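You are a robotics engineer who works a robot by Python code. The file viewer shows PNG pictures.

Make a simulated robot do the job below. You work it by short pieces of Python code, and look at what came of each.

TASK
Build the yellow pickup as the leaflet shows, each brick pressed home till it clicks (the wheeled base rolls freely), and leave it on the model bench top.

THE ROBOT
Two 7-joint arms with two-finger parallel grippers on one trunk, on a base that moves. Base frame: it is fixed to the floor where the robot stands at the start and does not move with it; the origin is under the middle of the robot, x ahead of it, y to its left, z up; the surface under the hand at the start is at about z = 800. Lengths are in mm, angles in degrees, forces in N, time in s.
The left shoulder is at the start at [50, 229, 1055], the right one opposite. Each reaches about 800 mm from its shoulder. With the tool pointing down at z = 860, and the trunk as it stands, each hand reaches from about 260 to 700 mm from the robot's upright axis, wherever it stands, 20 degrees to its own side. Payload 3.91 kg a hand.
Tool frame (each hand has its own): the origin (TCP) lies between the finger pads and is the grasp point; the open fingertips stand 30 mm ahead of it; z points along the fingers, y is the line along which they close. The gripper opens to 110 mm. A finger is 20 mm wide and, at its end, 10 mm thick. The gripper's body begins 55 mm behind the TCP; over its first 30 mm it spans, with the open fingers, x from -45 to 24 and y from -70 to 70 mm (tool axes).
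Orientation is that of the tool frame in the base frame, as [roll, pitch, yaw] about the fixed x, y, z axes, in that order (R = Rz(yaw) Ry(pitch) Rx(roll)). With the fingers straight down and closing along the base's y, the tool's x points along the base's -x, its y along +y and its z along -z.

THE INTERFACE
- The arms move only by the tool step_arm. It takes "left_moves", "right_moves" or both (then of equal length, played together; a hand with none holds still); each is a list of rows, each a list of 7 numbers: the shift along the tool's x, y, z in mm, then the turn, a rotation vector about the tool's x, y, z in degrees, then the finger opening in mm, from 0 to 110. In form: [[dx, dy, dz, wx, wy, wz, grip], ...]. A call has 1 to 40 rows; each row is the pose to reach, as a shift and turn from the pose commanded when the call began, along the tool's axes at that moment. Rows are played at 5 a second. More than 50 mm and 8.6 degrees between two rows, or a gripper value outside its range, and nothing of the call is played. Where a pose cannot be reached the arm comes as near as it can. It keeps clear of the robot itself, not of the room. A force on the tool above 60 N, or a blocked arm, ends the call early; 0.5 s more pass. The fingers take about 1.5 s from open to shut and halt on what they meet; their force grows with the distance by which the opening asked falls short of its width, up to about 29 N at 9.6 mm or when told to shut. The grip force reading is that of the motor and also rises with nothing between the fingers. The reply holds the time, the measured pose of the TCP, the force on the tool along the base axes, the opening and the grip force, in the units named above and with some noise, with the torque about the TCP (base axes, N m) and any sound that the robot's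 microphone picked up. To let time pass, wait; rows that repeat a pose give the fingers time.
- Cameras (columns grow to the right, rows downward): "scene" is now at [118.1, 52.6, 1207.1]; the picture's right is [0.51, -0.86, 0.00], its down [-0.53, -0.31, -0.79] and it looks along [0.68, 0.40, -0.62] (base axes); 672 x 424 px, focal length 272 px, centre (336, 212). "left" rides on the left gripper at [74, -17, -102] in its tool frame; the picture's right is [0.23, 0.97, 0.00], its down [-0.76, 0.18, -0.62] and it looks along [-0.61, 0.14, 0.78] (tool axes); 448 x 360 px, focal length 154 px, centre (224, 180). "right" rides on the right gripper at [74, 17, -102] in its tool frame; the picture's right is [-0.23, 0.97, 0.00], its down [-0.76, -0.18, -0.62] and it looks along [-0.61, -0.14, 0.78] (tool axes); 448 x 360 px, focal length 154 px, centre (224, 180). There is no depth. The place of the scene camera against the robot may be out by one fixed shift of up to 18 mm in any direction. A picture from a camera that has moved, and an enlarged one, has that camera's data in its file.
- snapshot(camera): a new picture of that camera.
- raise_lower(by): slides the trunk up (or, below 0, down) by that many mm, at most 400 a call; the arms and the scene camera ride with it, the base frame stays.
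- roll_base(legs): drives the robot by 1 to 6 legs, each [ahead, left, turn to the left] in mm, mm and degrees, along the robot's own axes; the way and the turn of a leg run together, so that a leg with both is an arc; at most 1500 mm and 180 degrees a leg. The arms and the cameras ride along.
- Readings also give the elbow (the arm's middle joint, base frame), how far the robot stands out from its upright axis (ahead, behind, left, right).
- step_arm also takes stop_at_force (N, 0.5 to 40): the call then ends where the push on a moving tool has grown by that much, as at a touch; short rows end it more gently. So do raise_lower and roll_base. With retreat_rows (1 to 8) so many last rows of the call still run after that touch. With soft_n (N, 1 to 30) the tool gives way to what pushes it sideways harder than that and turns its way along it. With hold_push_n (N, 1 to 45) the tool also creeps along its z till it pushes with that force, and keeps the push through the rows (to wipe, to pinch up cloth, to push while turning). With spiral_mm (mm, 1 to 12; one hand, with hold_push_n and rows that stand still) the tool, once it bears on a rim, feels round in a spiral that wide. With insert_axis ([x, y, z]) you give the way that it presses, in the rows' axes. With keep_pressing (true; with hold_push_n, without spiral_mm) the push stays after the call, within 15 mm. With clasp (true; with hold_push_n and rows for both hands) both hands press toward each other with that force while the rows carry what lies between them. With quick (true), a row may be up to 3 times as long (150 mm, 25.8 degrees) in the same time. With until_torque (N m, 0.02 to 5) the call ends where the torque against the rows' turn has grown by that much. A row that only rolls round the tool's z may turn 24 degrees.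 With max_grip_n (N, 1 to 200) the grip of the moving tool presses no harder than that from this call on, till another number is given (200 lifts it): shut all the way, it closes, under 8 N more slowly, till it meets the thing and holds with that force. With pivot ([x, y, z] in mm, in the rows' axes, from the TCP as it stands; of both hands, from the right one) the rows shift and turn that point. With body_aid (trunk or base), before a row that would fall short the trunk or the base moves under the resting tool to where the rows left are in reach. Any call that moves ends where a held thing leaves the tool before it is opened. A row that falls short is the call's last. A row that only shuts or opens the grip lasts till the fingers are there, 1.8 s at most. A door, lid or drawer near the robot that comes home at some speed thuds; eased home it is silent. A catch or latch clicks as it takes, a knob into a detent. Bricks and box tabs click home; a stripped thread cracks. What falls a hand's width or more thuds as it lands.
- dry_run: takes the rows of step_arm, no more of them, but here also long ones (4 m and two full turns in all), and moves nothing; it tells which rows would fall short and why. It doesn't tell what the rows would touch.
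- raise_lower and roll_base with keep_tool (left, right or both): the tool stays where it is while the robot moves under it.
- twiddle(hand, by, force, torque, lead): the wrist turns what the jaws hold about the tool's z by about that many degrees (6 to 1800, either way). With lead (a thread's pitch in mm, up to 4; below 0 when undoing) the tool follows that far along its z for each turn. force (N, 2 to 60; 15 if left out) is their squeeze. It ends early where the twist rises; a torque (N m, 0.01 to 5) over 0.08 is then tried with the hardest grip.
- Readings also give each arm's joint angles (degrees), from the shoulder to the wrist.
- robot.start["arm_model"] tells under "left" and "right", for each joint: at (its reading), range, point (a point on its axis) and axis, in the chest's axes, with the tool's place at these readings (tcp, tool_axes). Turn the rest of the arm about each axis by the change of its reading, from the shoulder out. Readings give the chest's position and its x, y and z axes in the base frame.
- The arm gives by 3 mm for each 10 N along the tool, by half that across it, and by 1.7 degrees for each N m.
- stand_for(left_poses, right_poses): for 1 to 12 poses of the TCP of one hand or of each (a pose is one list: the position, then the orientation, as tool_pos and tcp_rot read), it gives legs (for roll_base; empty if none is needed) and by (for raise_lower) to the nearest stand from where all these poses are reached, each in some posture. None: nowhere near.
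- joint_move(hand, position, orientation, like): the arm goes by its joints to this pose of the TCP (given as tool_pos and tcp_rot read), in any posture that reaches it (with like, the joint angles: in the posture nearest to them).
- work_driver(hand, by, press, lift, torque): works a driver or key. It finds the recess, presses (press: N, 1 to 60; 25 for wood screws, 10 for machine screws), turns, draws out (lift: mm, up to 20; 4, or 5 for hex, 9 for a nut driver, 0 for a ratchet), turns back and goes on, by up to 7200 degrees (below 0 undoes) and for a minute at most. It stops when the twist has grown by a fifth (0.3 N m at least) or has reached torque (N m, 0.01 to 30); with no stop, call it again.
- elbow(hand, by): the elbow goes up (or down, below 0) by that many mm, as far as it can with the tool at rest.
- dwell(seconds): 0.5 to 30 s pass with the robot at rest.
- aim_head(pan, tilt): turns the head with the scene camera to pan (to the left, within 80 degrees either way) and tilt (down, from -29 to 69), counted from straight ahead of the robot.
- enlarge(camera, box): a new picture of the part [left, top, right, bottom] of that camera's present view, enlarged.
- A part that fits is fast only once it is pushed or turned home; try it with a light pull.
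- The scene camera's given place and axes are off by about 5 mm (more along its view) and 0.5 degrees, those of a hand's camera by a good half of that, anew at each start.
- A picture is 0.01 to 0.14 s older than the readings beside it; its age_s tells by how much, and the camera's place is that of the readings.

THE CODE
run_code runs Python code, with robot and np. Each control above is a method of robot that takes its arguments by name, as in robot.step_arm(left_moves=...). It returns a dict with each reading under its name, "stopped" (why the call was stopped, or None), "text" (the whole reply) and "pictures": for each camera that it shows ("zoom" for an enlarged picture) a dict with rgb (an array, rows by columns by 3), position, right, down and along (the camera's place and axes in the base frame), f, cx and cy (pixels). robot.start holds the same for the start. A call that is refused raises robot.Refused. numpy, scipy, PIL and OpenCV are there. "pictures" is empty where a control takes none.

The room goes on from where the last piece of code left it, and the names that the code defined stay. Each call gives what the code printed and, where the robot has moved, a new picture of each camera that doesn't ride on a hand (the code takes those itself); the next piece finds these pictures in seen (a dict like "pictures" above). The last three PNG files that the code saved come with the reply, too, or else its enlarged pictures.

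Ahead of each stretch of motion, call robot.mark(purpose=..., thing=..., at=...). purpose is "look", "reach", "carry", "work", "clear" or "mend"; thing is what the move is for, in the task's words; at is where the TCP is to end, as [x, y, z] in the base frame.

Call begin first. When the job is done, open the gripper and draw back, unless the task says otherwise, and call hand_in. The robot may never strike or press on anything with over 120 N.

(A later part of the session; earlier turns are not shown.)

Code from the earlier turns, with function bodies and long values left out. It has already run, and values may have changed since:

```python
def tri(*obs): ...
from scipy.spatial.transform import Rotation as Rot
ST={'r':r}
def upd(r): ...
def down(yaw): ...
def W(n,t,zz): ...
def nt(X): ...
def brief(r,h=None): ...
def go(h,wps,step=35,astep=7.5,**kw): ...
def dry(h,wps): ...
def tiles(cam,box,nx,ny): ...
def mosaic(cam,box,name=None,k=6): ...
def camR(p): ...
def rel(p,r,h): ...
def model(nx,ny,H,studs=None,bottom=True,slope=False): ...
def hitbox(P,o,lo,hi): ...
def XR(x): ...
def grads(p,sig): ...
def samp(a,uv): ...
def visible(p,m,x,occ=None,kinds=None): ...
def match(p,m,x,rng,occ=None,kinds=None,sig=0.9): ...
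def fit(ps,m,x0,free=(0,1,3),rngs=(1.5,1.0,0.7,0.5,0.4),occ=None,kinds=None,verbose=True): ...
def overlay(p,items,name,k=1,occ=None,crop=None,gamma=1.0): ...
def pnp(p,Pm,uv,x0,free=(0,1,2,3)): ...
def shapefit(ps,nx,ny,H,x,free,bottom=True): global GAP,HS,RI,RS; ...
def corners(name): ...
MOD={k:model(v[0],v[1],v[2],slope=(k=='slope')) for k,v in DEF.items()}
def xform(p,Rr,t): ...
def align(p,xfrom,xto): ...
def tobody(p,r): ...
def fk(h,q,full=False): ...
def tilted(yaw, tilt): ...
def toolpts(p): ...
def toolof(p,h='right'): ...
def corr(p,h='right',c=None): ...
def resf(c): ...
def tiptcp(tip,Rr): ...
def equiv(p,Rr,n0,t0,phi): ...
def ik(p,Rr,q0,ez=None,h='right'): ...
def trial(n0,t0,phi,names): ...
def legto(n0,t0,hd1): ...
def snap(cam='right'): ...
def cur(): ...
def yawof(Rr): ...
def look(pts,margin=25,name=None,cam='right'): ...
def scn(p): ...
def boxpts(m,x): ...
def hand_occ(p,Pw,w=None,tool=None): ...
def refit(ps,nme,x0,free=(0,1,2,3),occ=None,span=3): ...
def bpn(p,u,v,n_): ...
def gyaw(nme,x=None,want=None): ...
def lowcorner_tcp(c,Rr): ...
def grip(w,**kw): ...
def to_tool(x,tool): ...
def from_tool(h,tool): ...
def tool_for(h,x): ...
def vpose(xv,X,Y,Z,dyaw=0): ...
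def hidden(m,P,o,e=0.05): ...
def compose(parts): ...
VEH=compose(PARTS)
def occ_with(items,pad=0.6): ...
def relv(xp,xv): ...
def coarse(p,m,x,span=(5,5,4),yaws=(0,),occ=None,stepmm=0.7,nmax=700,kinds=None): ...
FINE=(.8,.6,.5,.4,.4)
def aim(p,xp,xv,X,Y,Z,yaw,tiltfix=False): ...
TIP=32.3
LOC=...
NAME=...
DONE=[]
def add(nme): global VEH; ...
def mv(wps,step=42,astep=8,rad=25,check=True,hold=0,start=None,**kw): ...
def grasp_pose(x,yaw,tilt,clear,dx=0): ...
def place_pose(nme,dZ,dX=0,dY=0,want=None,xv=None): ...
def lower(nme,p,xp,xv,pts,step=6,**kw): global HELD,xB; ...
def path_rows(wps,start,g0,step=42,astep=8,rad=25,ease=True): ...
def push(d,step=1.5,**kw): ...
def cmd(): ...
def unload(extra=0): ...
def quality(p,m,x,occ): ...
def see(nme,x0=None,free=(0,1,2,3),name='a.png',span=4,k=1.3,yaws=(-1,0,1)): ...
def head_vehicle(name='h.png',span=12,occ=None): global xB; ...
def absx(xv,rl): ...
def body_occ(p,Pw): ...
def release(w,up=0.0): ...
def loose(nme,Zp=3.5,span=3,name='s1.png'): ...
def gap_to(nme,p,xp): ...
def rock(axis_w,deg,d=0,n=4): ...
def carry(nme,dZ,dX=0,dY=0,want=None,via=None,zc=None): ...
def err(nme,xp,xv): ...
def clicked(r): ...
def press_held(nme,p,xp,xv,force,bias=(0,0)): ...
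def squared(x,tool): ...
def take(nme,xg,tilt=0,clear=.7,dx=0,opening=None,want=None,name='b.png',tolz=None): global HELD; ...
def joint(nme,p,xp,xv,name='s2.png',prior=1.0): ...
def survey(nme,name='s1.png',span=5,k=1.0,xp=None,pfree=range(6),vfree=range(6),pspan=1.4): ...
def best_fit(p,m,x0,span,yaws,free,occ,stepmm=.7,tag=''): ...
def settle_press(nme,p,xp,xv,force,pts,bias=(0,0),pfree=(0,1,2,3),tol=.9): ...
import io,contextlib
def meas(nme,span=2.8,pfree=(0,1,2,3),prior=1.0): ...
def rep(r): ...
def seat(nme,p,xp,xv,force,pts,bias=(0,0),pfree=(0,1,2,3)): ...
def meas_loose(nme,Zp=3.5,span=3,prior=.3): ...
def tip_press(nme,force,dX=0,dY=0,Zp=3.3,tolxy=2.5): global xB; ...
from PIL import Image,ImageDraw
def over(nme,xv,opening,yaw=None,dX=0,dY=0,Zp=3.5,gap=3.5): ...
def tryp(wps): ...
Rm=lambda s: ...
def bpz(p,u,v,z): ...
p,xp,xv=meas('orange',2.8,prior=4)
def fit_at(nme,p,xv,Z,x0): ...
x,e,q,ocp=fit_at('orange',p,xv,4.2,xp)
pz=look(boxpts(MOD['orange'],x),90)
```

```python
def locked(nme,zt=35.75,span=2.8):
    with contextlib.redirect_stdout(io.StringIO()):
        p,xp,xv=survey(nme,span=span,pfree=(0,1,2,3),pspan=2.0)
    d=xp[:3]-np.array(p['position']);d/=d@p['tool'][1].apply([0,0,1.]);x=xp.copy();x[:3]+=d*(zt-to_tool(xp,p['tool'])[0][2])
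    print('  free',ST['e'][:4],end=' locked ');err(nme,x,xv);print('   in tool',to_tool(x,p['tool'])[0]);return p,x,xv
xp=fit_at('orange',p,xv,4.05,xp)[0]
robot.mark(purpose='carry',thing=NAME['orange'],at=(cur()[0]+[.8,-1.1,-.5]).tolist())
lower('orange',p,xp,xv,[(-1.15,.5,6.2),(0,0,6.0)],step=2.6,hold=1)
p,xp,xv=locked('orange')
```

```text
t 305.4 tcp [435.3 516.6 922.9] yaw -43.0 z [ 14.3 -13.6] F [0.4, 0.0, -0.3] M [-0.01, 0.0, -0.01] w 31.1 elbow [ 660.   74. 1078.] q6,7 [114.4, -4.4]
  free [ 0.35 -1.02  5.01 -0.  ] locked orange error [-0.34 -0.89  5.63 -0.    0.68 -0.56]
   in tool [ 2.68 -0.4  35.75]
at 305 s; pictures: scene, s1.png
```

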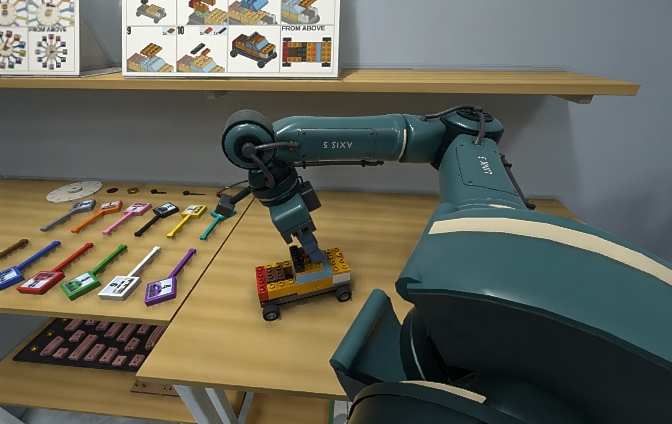

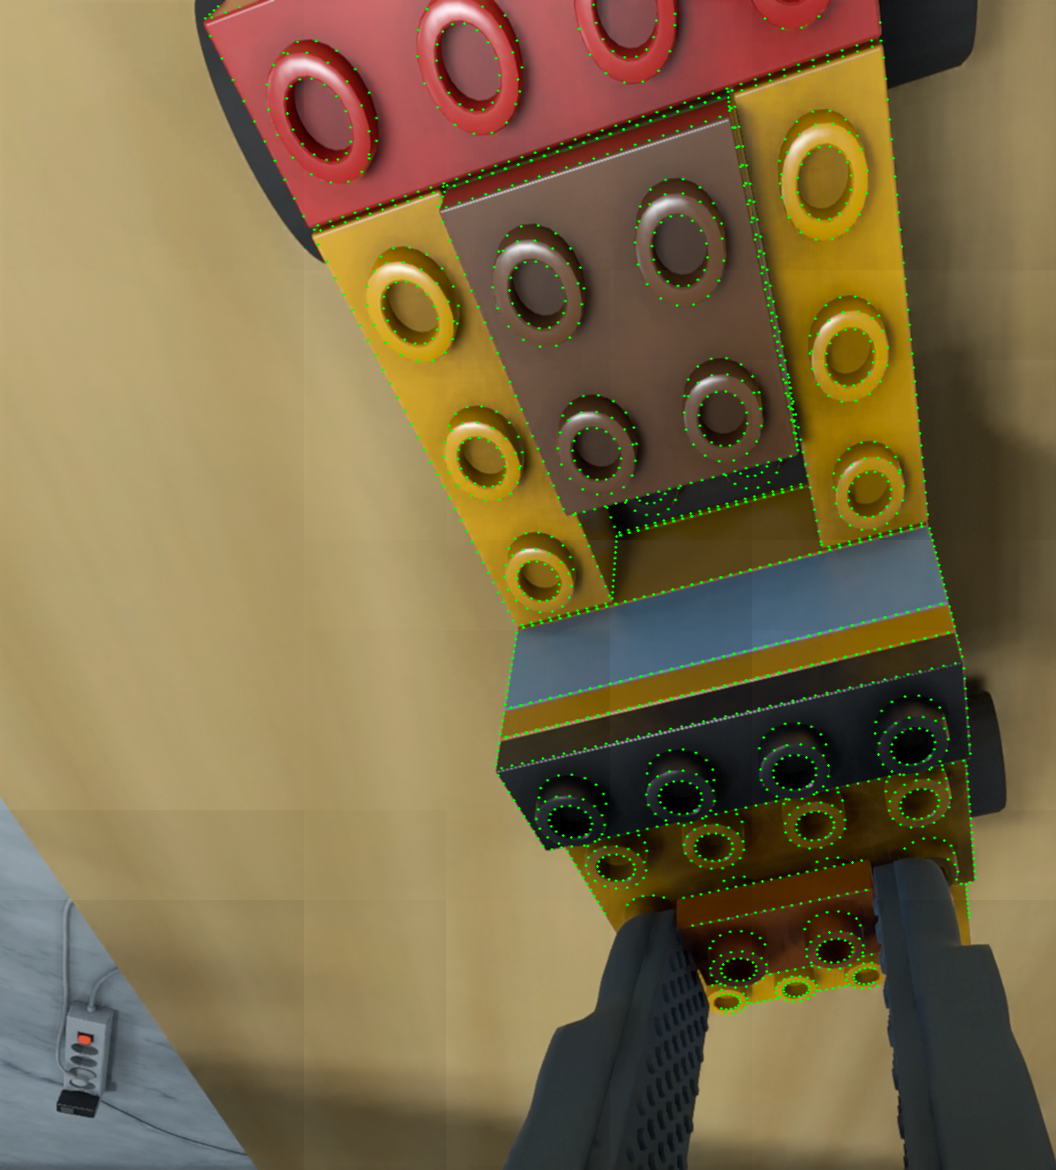

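```python
def nudge(xv,pts):
    t,Rt=cur();Rv=Rot.from_euler('z',xv[3],degrees=True)
    rows=[[*Rt.inv().apply(Rv.apply(np.array(d,float))).tolist(),0,0,0,float(ST['rightg'])] for d in pts]
    r=upd(robot.step_arm(right_moves=rows));rep(r);return r
e=ST['e'];nudge(xv,[(-e[0],-e[1],-.4),(-e[0],-e[1],4.8-e[2]),(-e[0],-e[1],4.8-e[2])])
p,xp,xv=locked('orange')
```

```text
t 306.1 tcp [435.8 517.1 922.2] yaw -42.9 z [ 14.5 -13.5] F [-0.4, 0.5, 0.0] M [0.01, -0.01, 0.0] w 31.1 elbow [ 659.   68. 1075.] q6,7 [114.2, -4.5]
  free [ 0.91  0.12  4.95 -0.04] locked orange error [ 0.32  0.23  5.48 -0.04  0.68 -0.49]
   in tool [ 2.69 -0.4  35.75]
at 306 s; pictures: scene, s1.png
```

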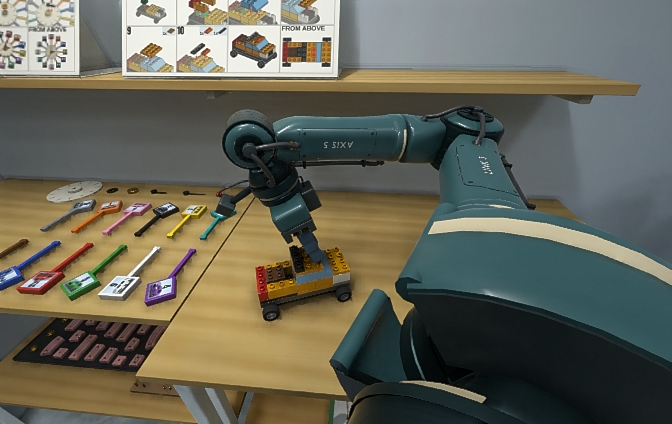

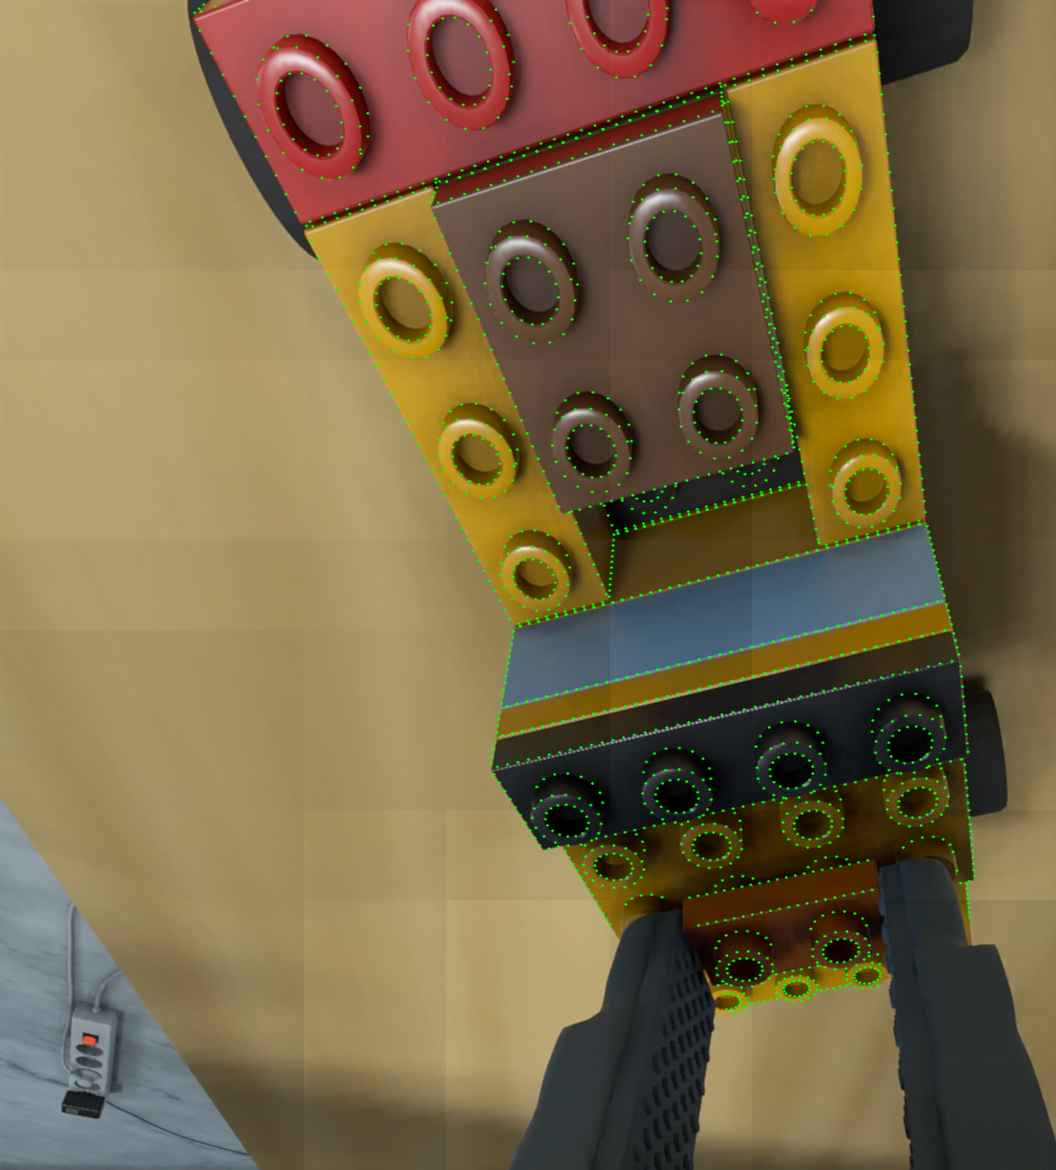

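```python
nudge(xv,[(-.15,-.12,-1.2),(-.15,-.12,-2.4),(-.15,-.12,-3.8),(-.15,-.12,-3.8)])
p,xp,xv=locked('orange')
```

```text
t 307.0 tcp [435.2 516.5 919.1] yaw -43.0 z [ 14.5 -13.7] F [0.6, -0.5, 4.0] M [-0.02, 0.0, -0.04] w 31.1 elbow [ 659.   68. 1075.] q6,7 [113.8, -4.5]
  free [ 1.29 -0.31  1.91  0.09] locked orange error [ 0.31 -0.12  2.8   0.09  0.71 -0.49]
   in tool [ 2.7  -0.39 35.75]
at 307 s; pictures: scene, s1.png
```

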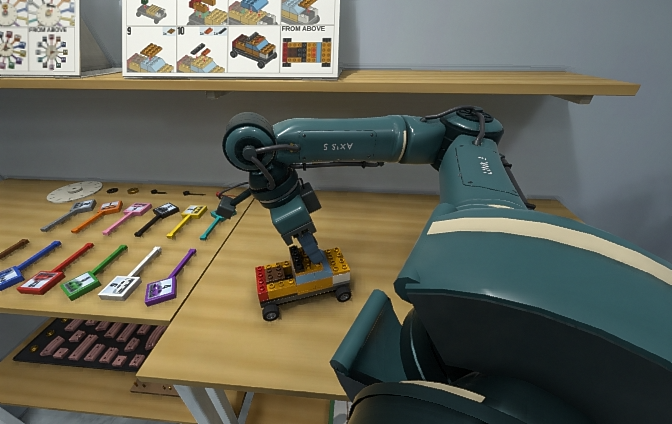

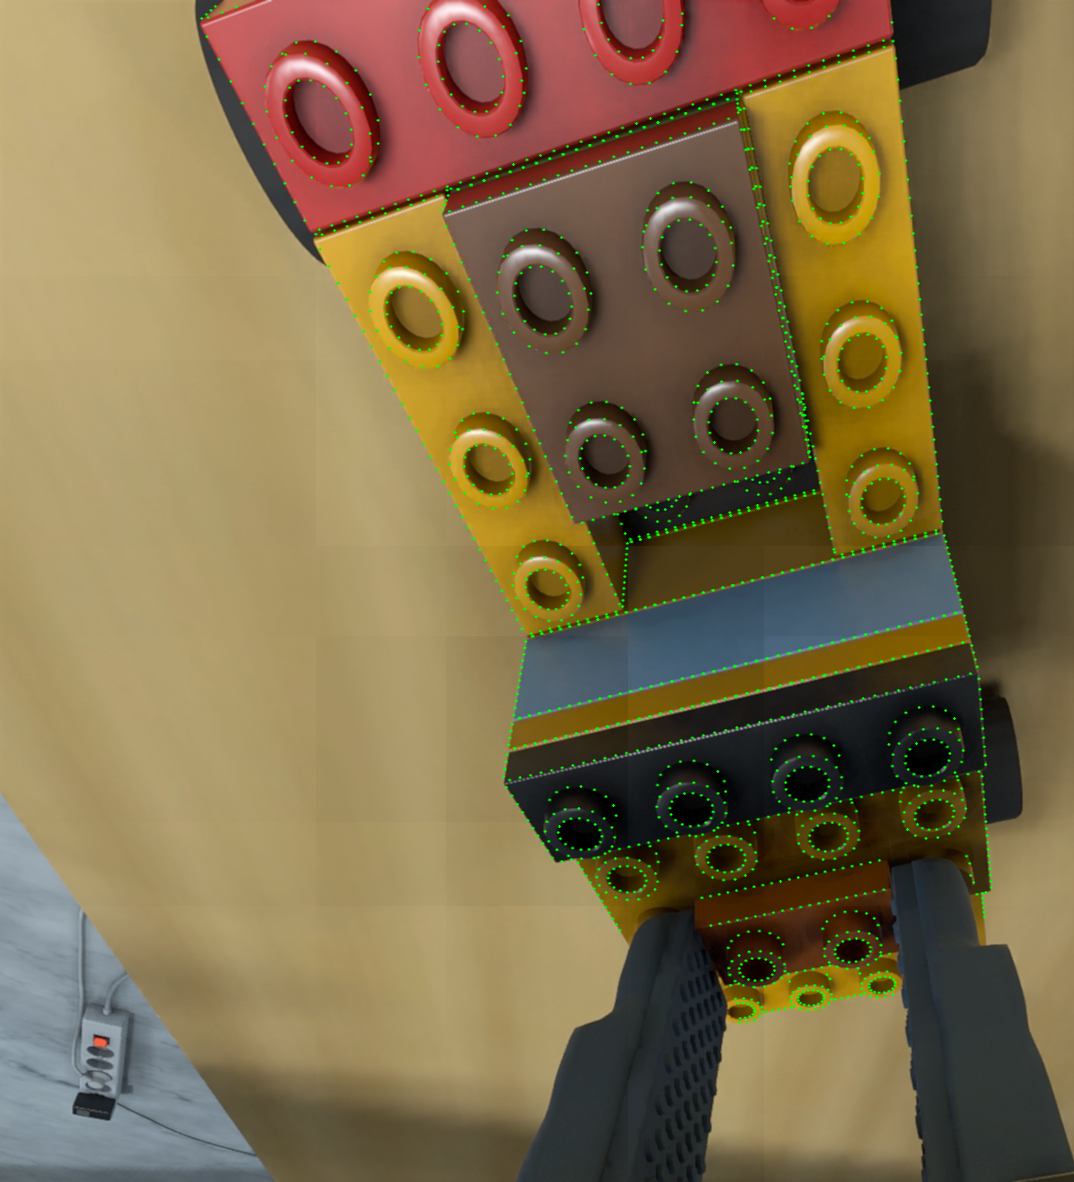

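```python
xB=xv[:4].copy();xB[2]=817.3
robot.mark(purpose='work',thing=NAME['orange'],at=vpose(xB,24,0,51.2+6.4+4.25+TIP)[:3].tolist())
release(38,up=.4)
over('orange',xB,7,Zp=2.9,gap=4)
p,xp,xv=tip_press('orange',10,Zp=2.9,tolxy=3)
```

```text
t 307.5 tcp [435.9 517.9 917.3] yaw -42.9 z [ 14.5 -13.6] F [-1.0, -0.6, -1.0] M [-0.01, -0.02, 0.02] w 38.1 elbow [ 659.   68. 1075.] q6,7 [113.9, -4.6]
t 309.4 tcp [442.1 508.8 934.7] yaw -42.7 z [0.2 0.2] F [0.2, 1.0, 0.8] M [0.01, -0.02, 0.0] w 8.1 elbow [ 636.   -1. 1042.] q6,7 [104.5, -14.0]
    orange hand [-0.93  0.11  4.03 -0.45 -2.3  -1.25] joint [-0.08  0.08  2.58 -0.2  -1.16 -0.71] q 0.68
    aim in tool [ 0.11  1.24 50.57] gap 7.3
t 311.1 tcp [443.5 509.8 923.5] yaw -42.7 z [-0.2  0.3] F [0.8, 0.0, 12.3] M [0.0, 0.04, -0.01] w 8.2 elbow [ 635.   -3. 1042.] q6,7 [102.6, -14.7]
  >>> ['heard: click']
    orange hand [ 0.03  0.12  0.7   0.03  2.15 -0.16] joint [0.06 0.13 0.21 0.11 0.1  1.16] q 0.83
    tips over seated studs by 0.13
at 311 s; pictures: scene, s1.png, s2.png
```

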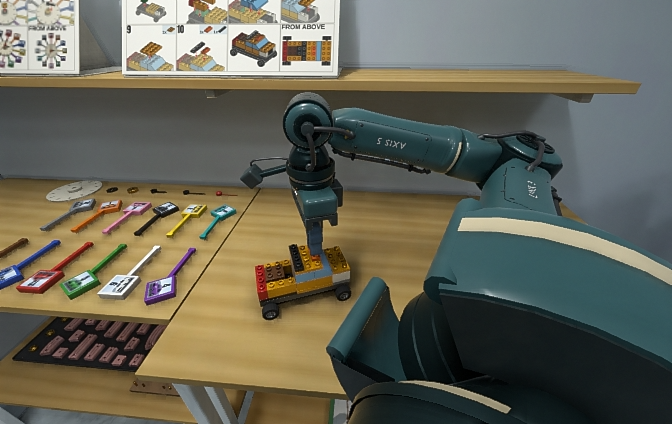

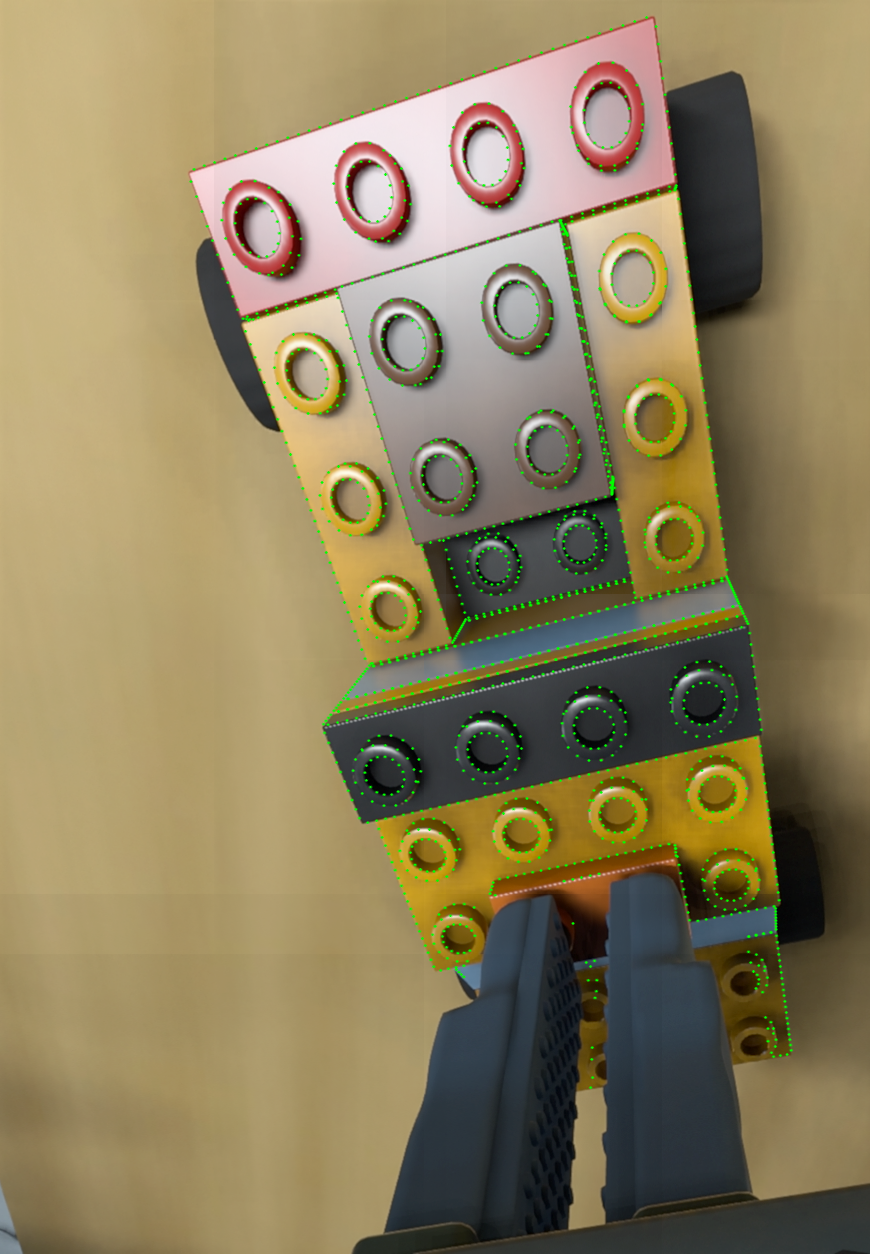

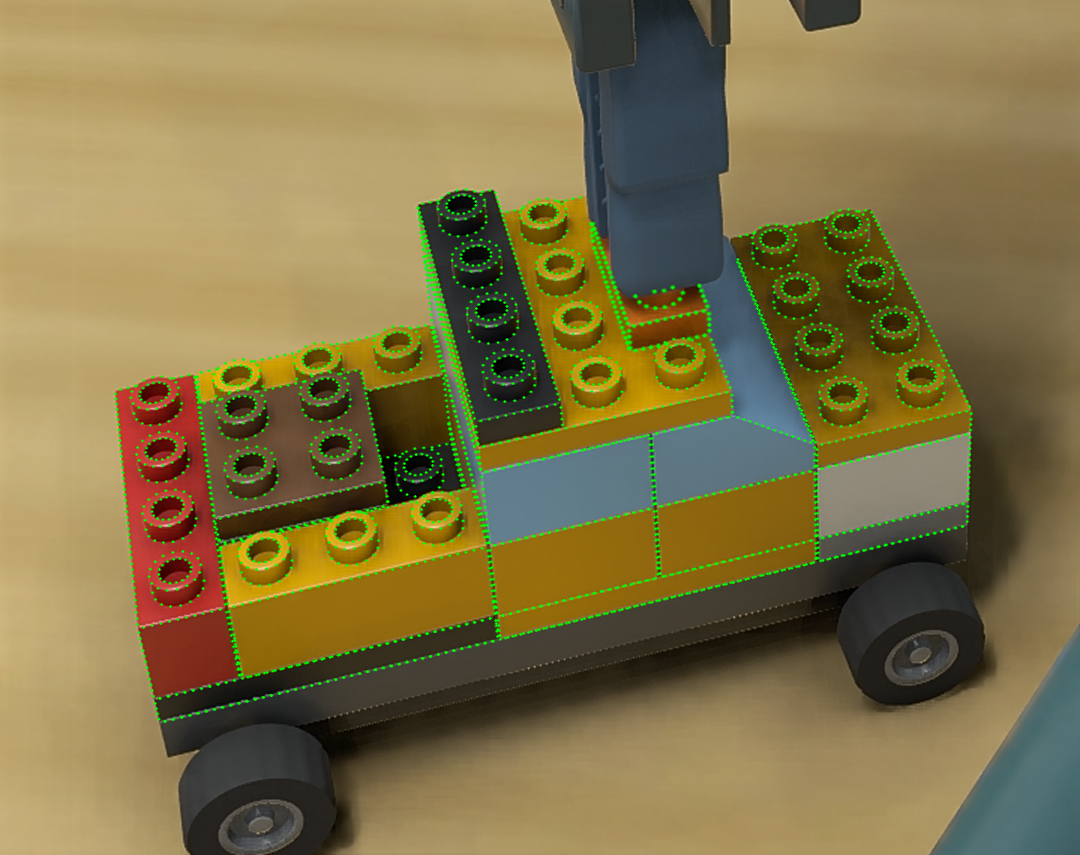

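```python
add('orange');xB=xv[:4].copy()
t,Rt=cur();end=W(640,215,1000)
robot.mark(purpose='clear',thing='yellow pickup',at=end.tolist())
mv([(t+[0,0,16],Rt,7),(t+[0,0,40]+(end-t)*[.15,.15,0],Rt,40),(end,down(-60),110)],rad=10,step=32,hold=2)
if ST['r']['right_grip_width']<100: grip(110)
sq=look(boxpts(VEH,xB),200,None,'scene');Image.fromarray(np.clip(sq['rgb'],0,255).astype('uint8')).save('f1.png')
x=head_vehicle('h.png',span=6);print(x,nt(x[:3]))
s=robot.snapshot(camera='right')['pictures']['right'];Image.fromarray(s['rgb']).resize((896,720),Image.LANCZOS).save('w.png')
```

```text
t 313.2 tcp [ 498.3  454.9 1000.3] yaw -60.2 z [ 0.  -0.3] F [-0.3, 0.0, -0.4] M [0.01, 0.02, -0.01] w 109.8 elbow [ 609.  -49. 1058.] q6,7 [115.6, -8.9]
fit [423.35 527.04 816.14 -43.16] n 3290 med 0.077
[423.35 527.04 816.14 -43.16] [599.49 312.42 816.14]
at 313 s; pictures: scene, f1.png, h.png, w.png
```

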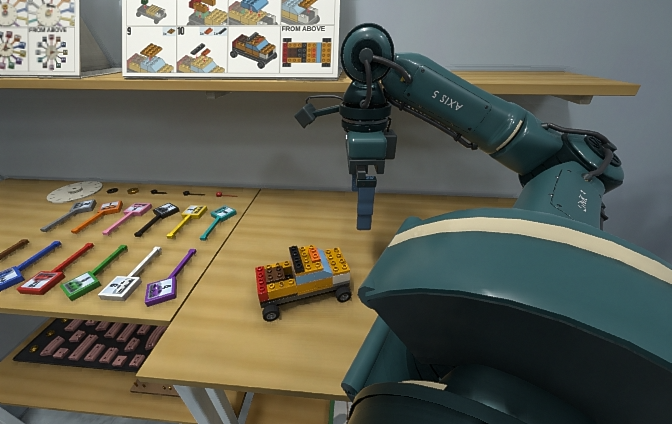

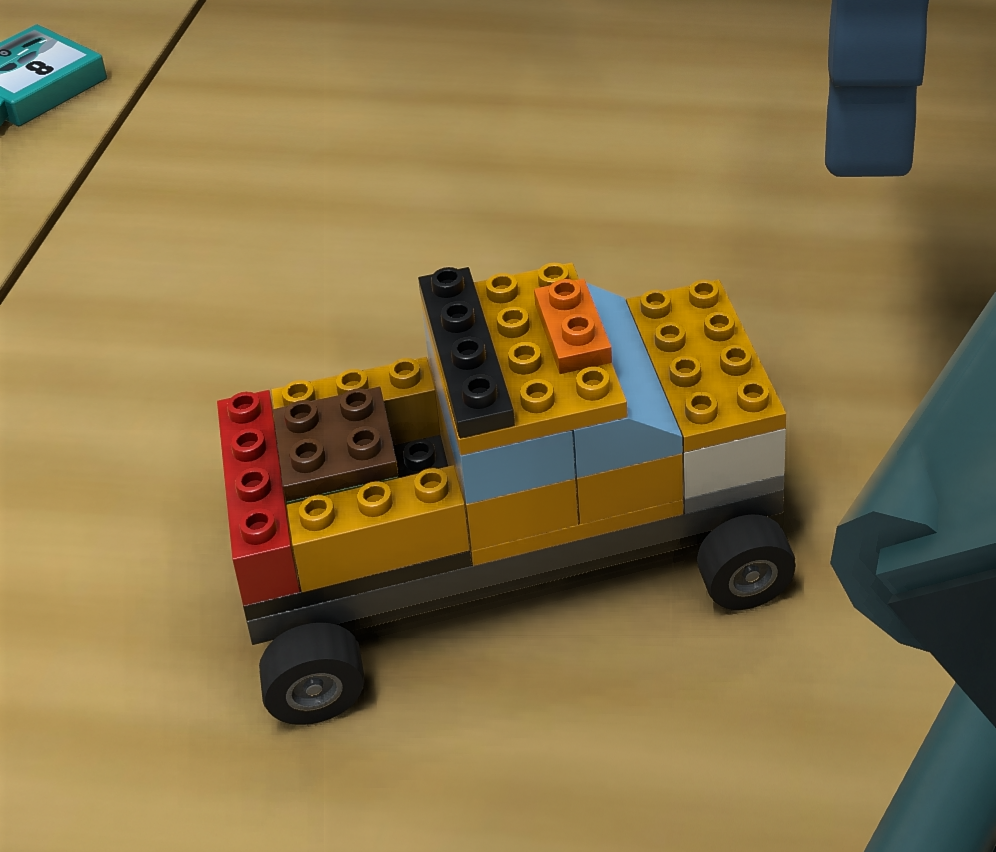

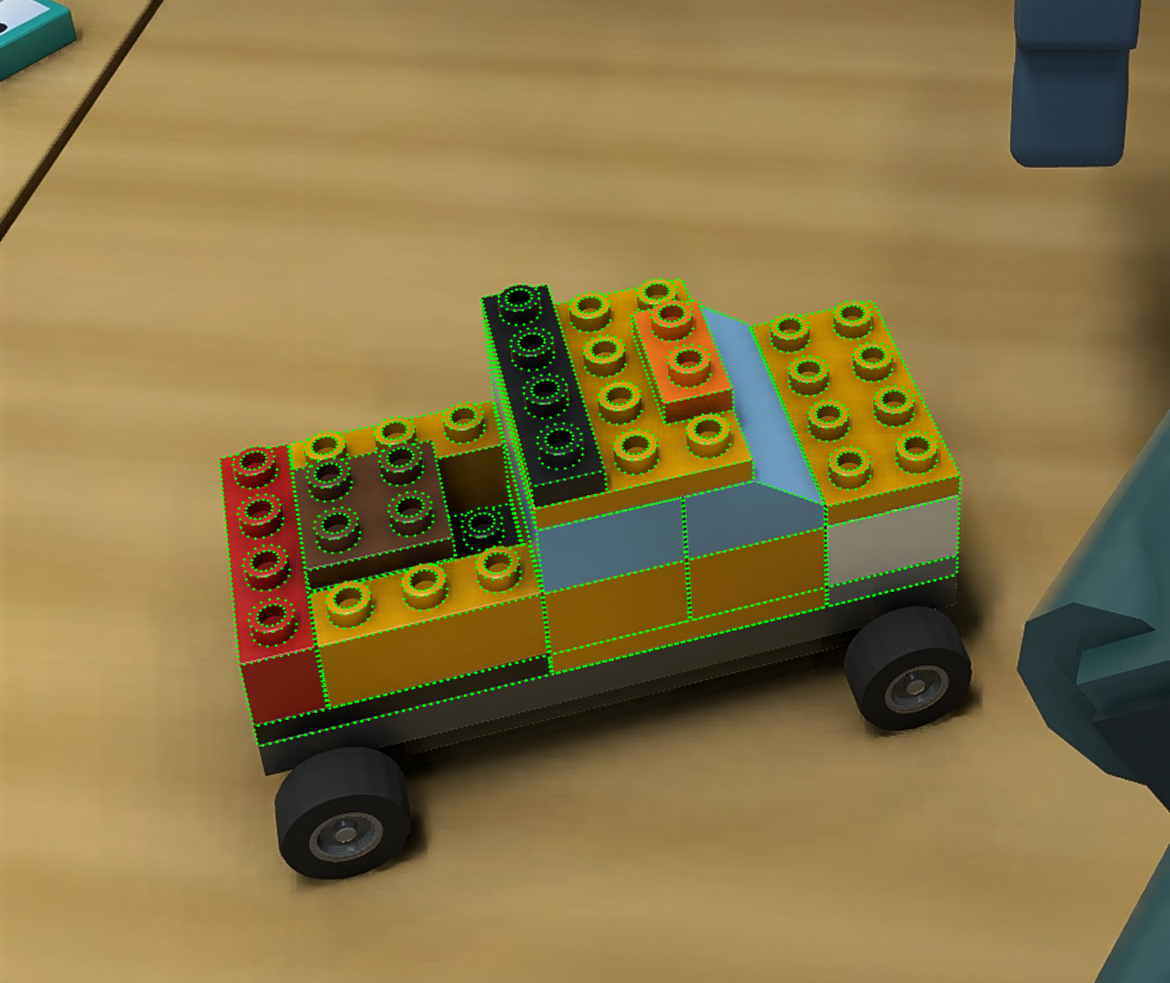

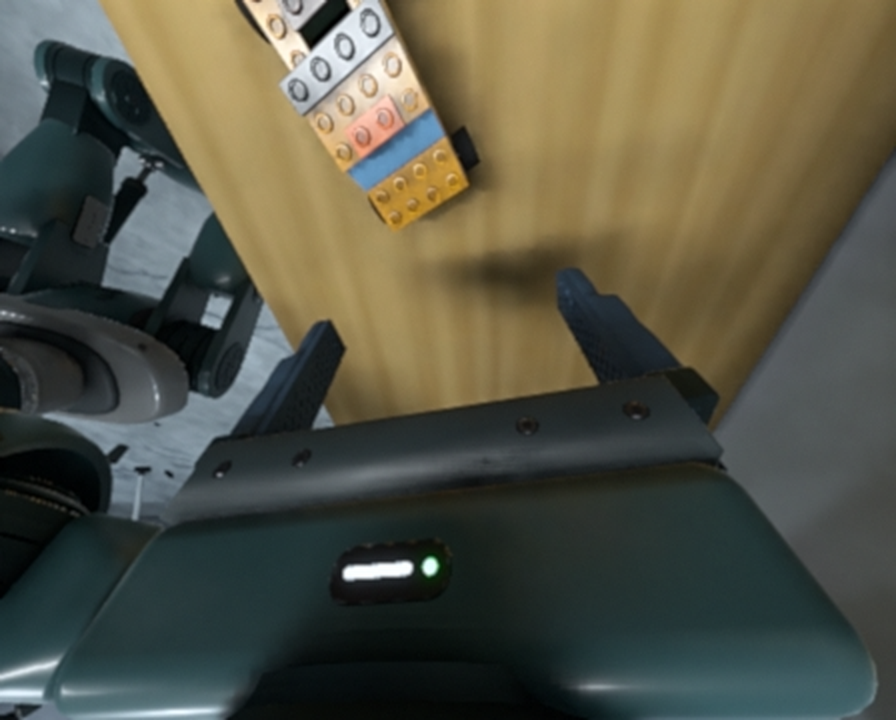

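```python
sq=look(boxpts(VEH,xB),60,None,'scene');sq['handtool']=cur();sq['w']=110
xs=fit(sq,VEH,np.r_[x[:4],0,0],range(6),rngs=FINE,verbose=False);print('vehicle',xs)
t_,R_=XR(xs)
oc=lambda pp,P:hidden(VEH,R_.inv().apply(P-t_),R_.inv().apply(np.array(pp['position'])-t_),.5)
for nme in DONE:
    X,Y,Z,yw=LOC[nme];x0=absx(xs,np.array([X,Y,Z,yw,0,0.]))
    k=len(match(sq,MOD[nme],x0,.8,oc)[0])
    if k<25: print(nme,'hidden',k);continue
    x1=fit(sq,MOD[nme],x0,(2,),rngs=(1.0,.7,.5),occ=oc,verbose=False);print(nme,k,'height off %.2f mm'%(x1[2]-x0[2]))
print(len(DONE),set(LOC)-set(DONE),ST['r']['left_grip_width'],ST['r']['left_wrist_force'],ST['r']['right_wrist_force'])
```

```text
vehicle [423.71 527.41 815.69 -43.12   0.07   0.05]
grey 55 height off 0.02 mm
y44 134 height off -0.19 mm
k44 154 height off 0.26 mm
y24a 73 height off -0.30 mm
y24b 138 height off -0.30 mm
wb hidden 0
wa 71 height off 0.39 mm
k22 hidden 0
green 74 height off -0.36 mm
brown 272 height off 0.05 mm
y13a 250 height off 0.13 mm
y13b 186 height off -0.11 mm
red 334 height off -0.06 mm
slope 119 height off -0.00 mm
blue 159 height off 0.35 mm
yp24 476 height off 0.04 mm
yp34 418 height off -0.05 mm
k14 324 height off -0.05 mm
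orange 180 height off 0.02 mm
19 set() 109.9 [0.1, -0.5, 0.4] [-0.3, 0.0, -0.4]
at 313 s; pictures: 3601_zoom.png, 3602_zoom.png, 3603_zoom.png
```

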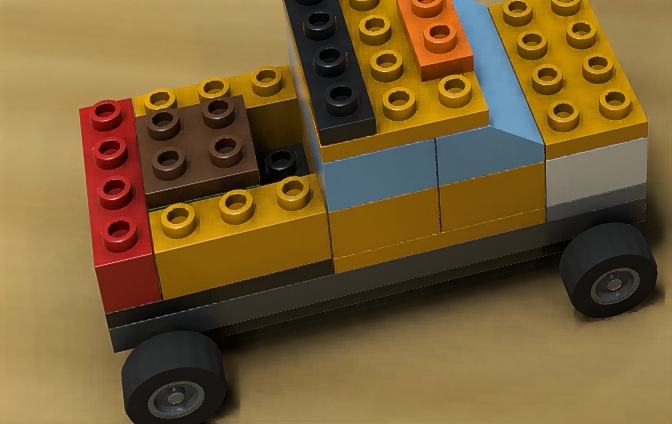

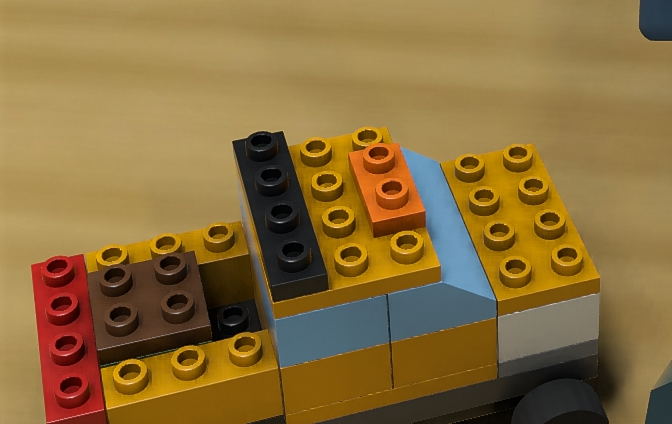

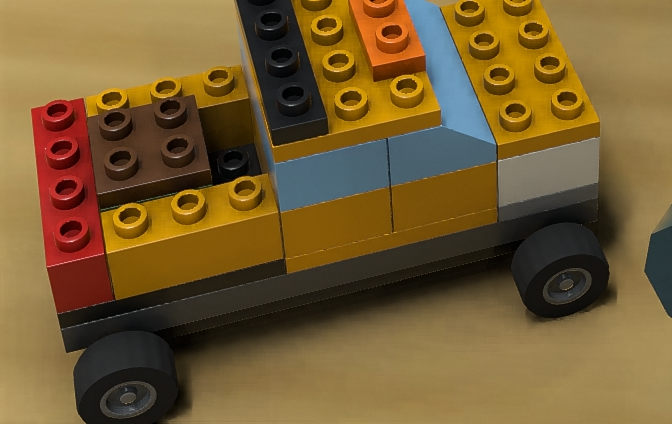

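Request:
hand_in()

```text
Handed in.
```

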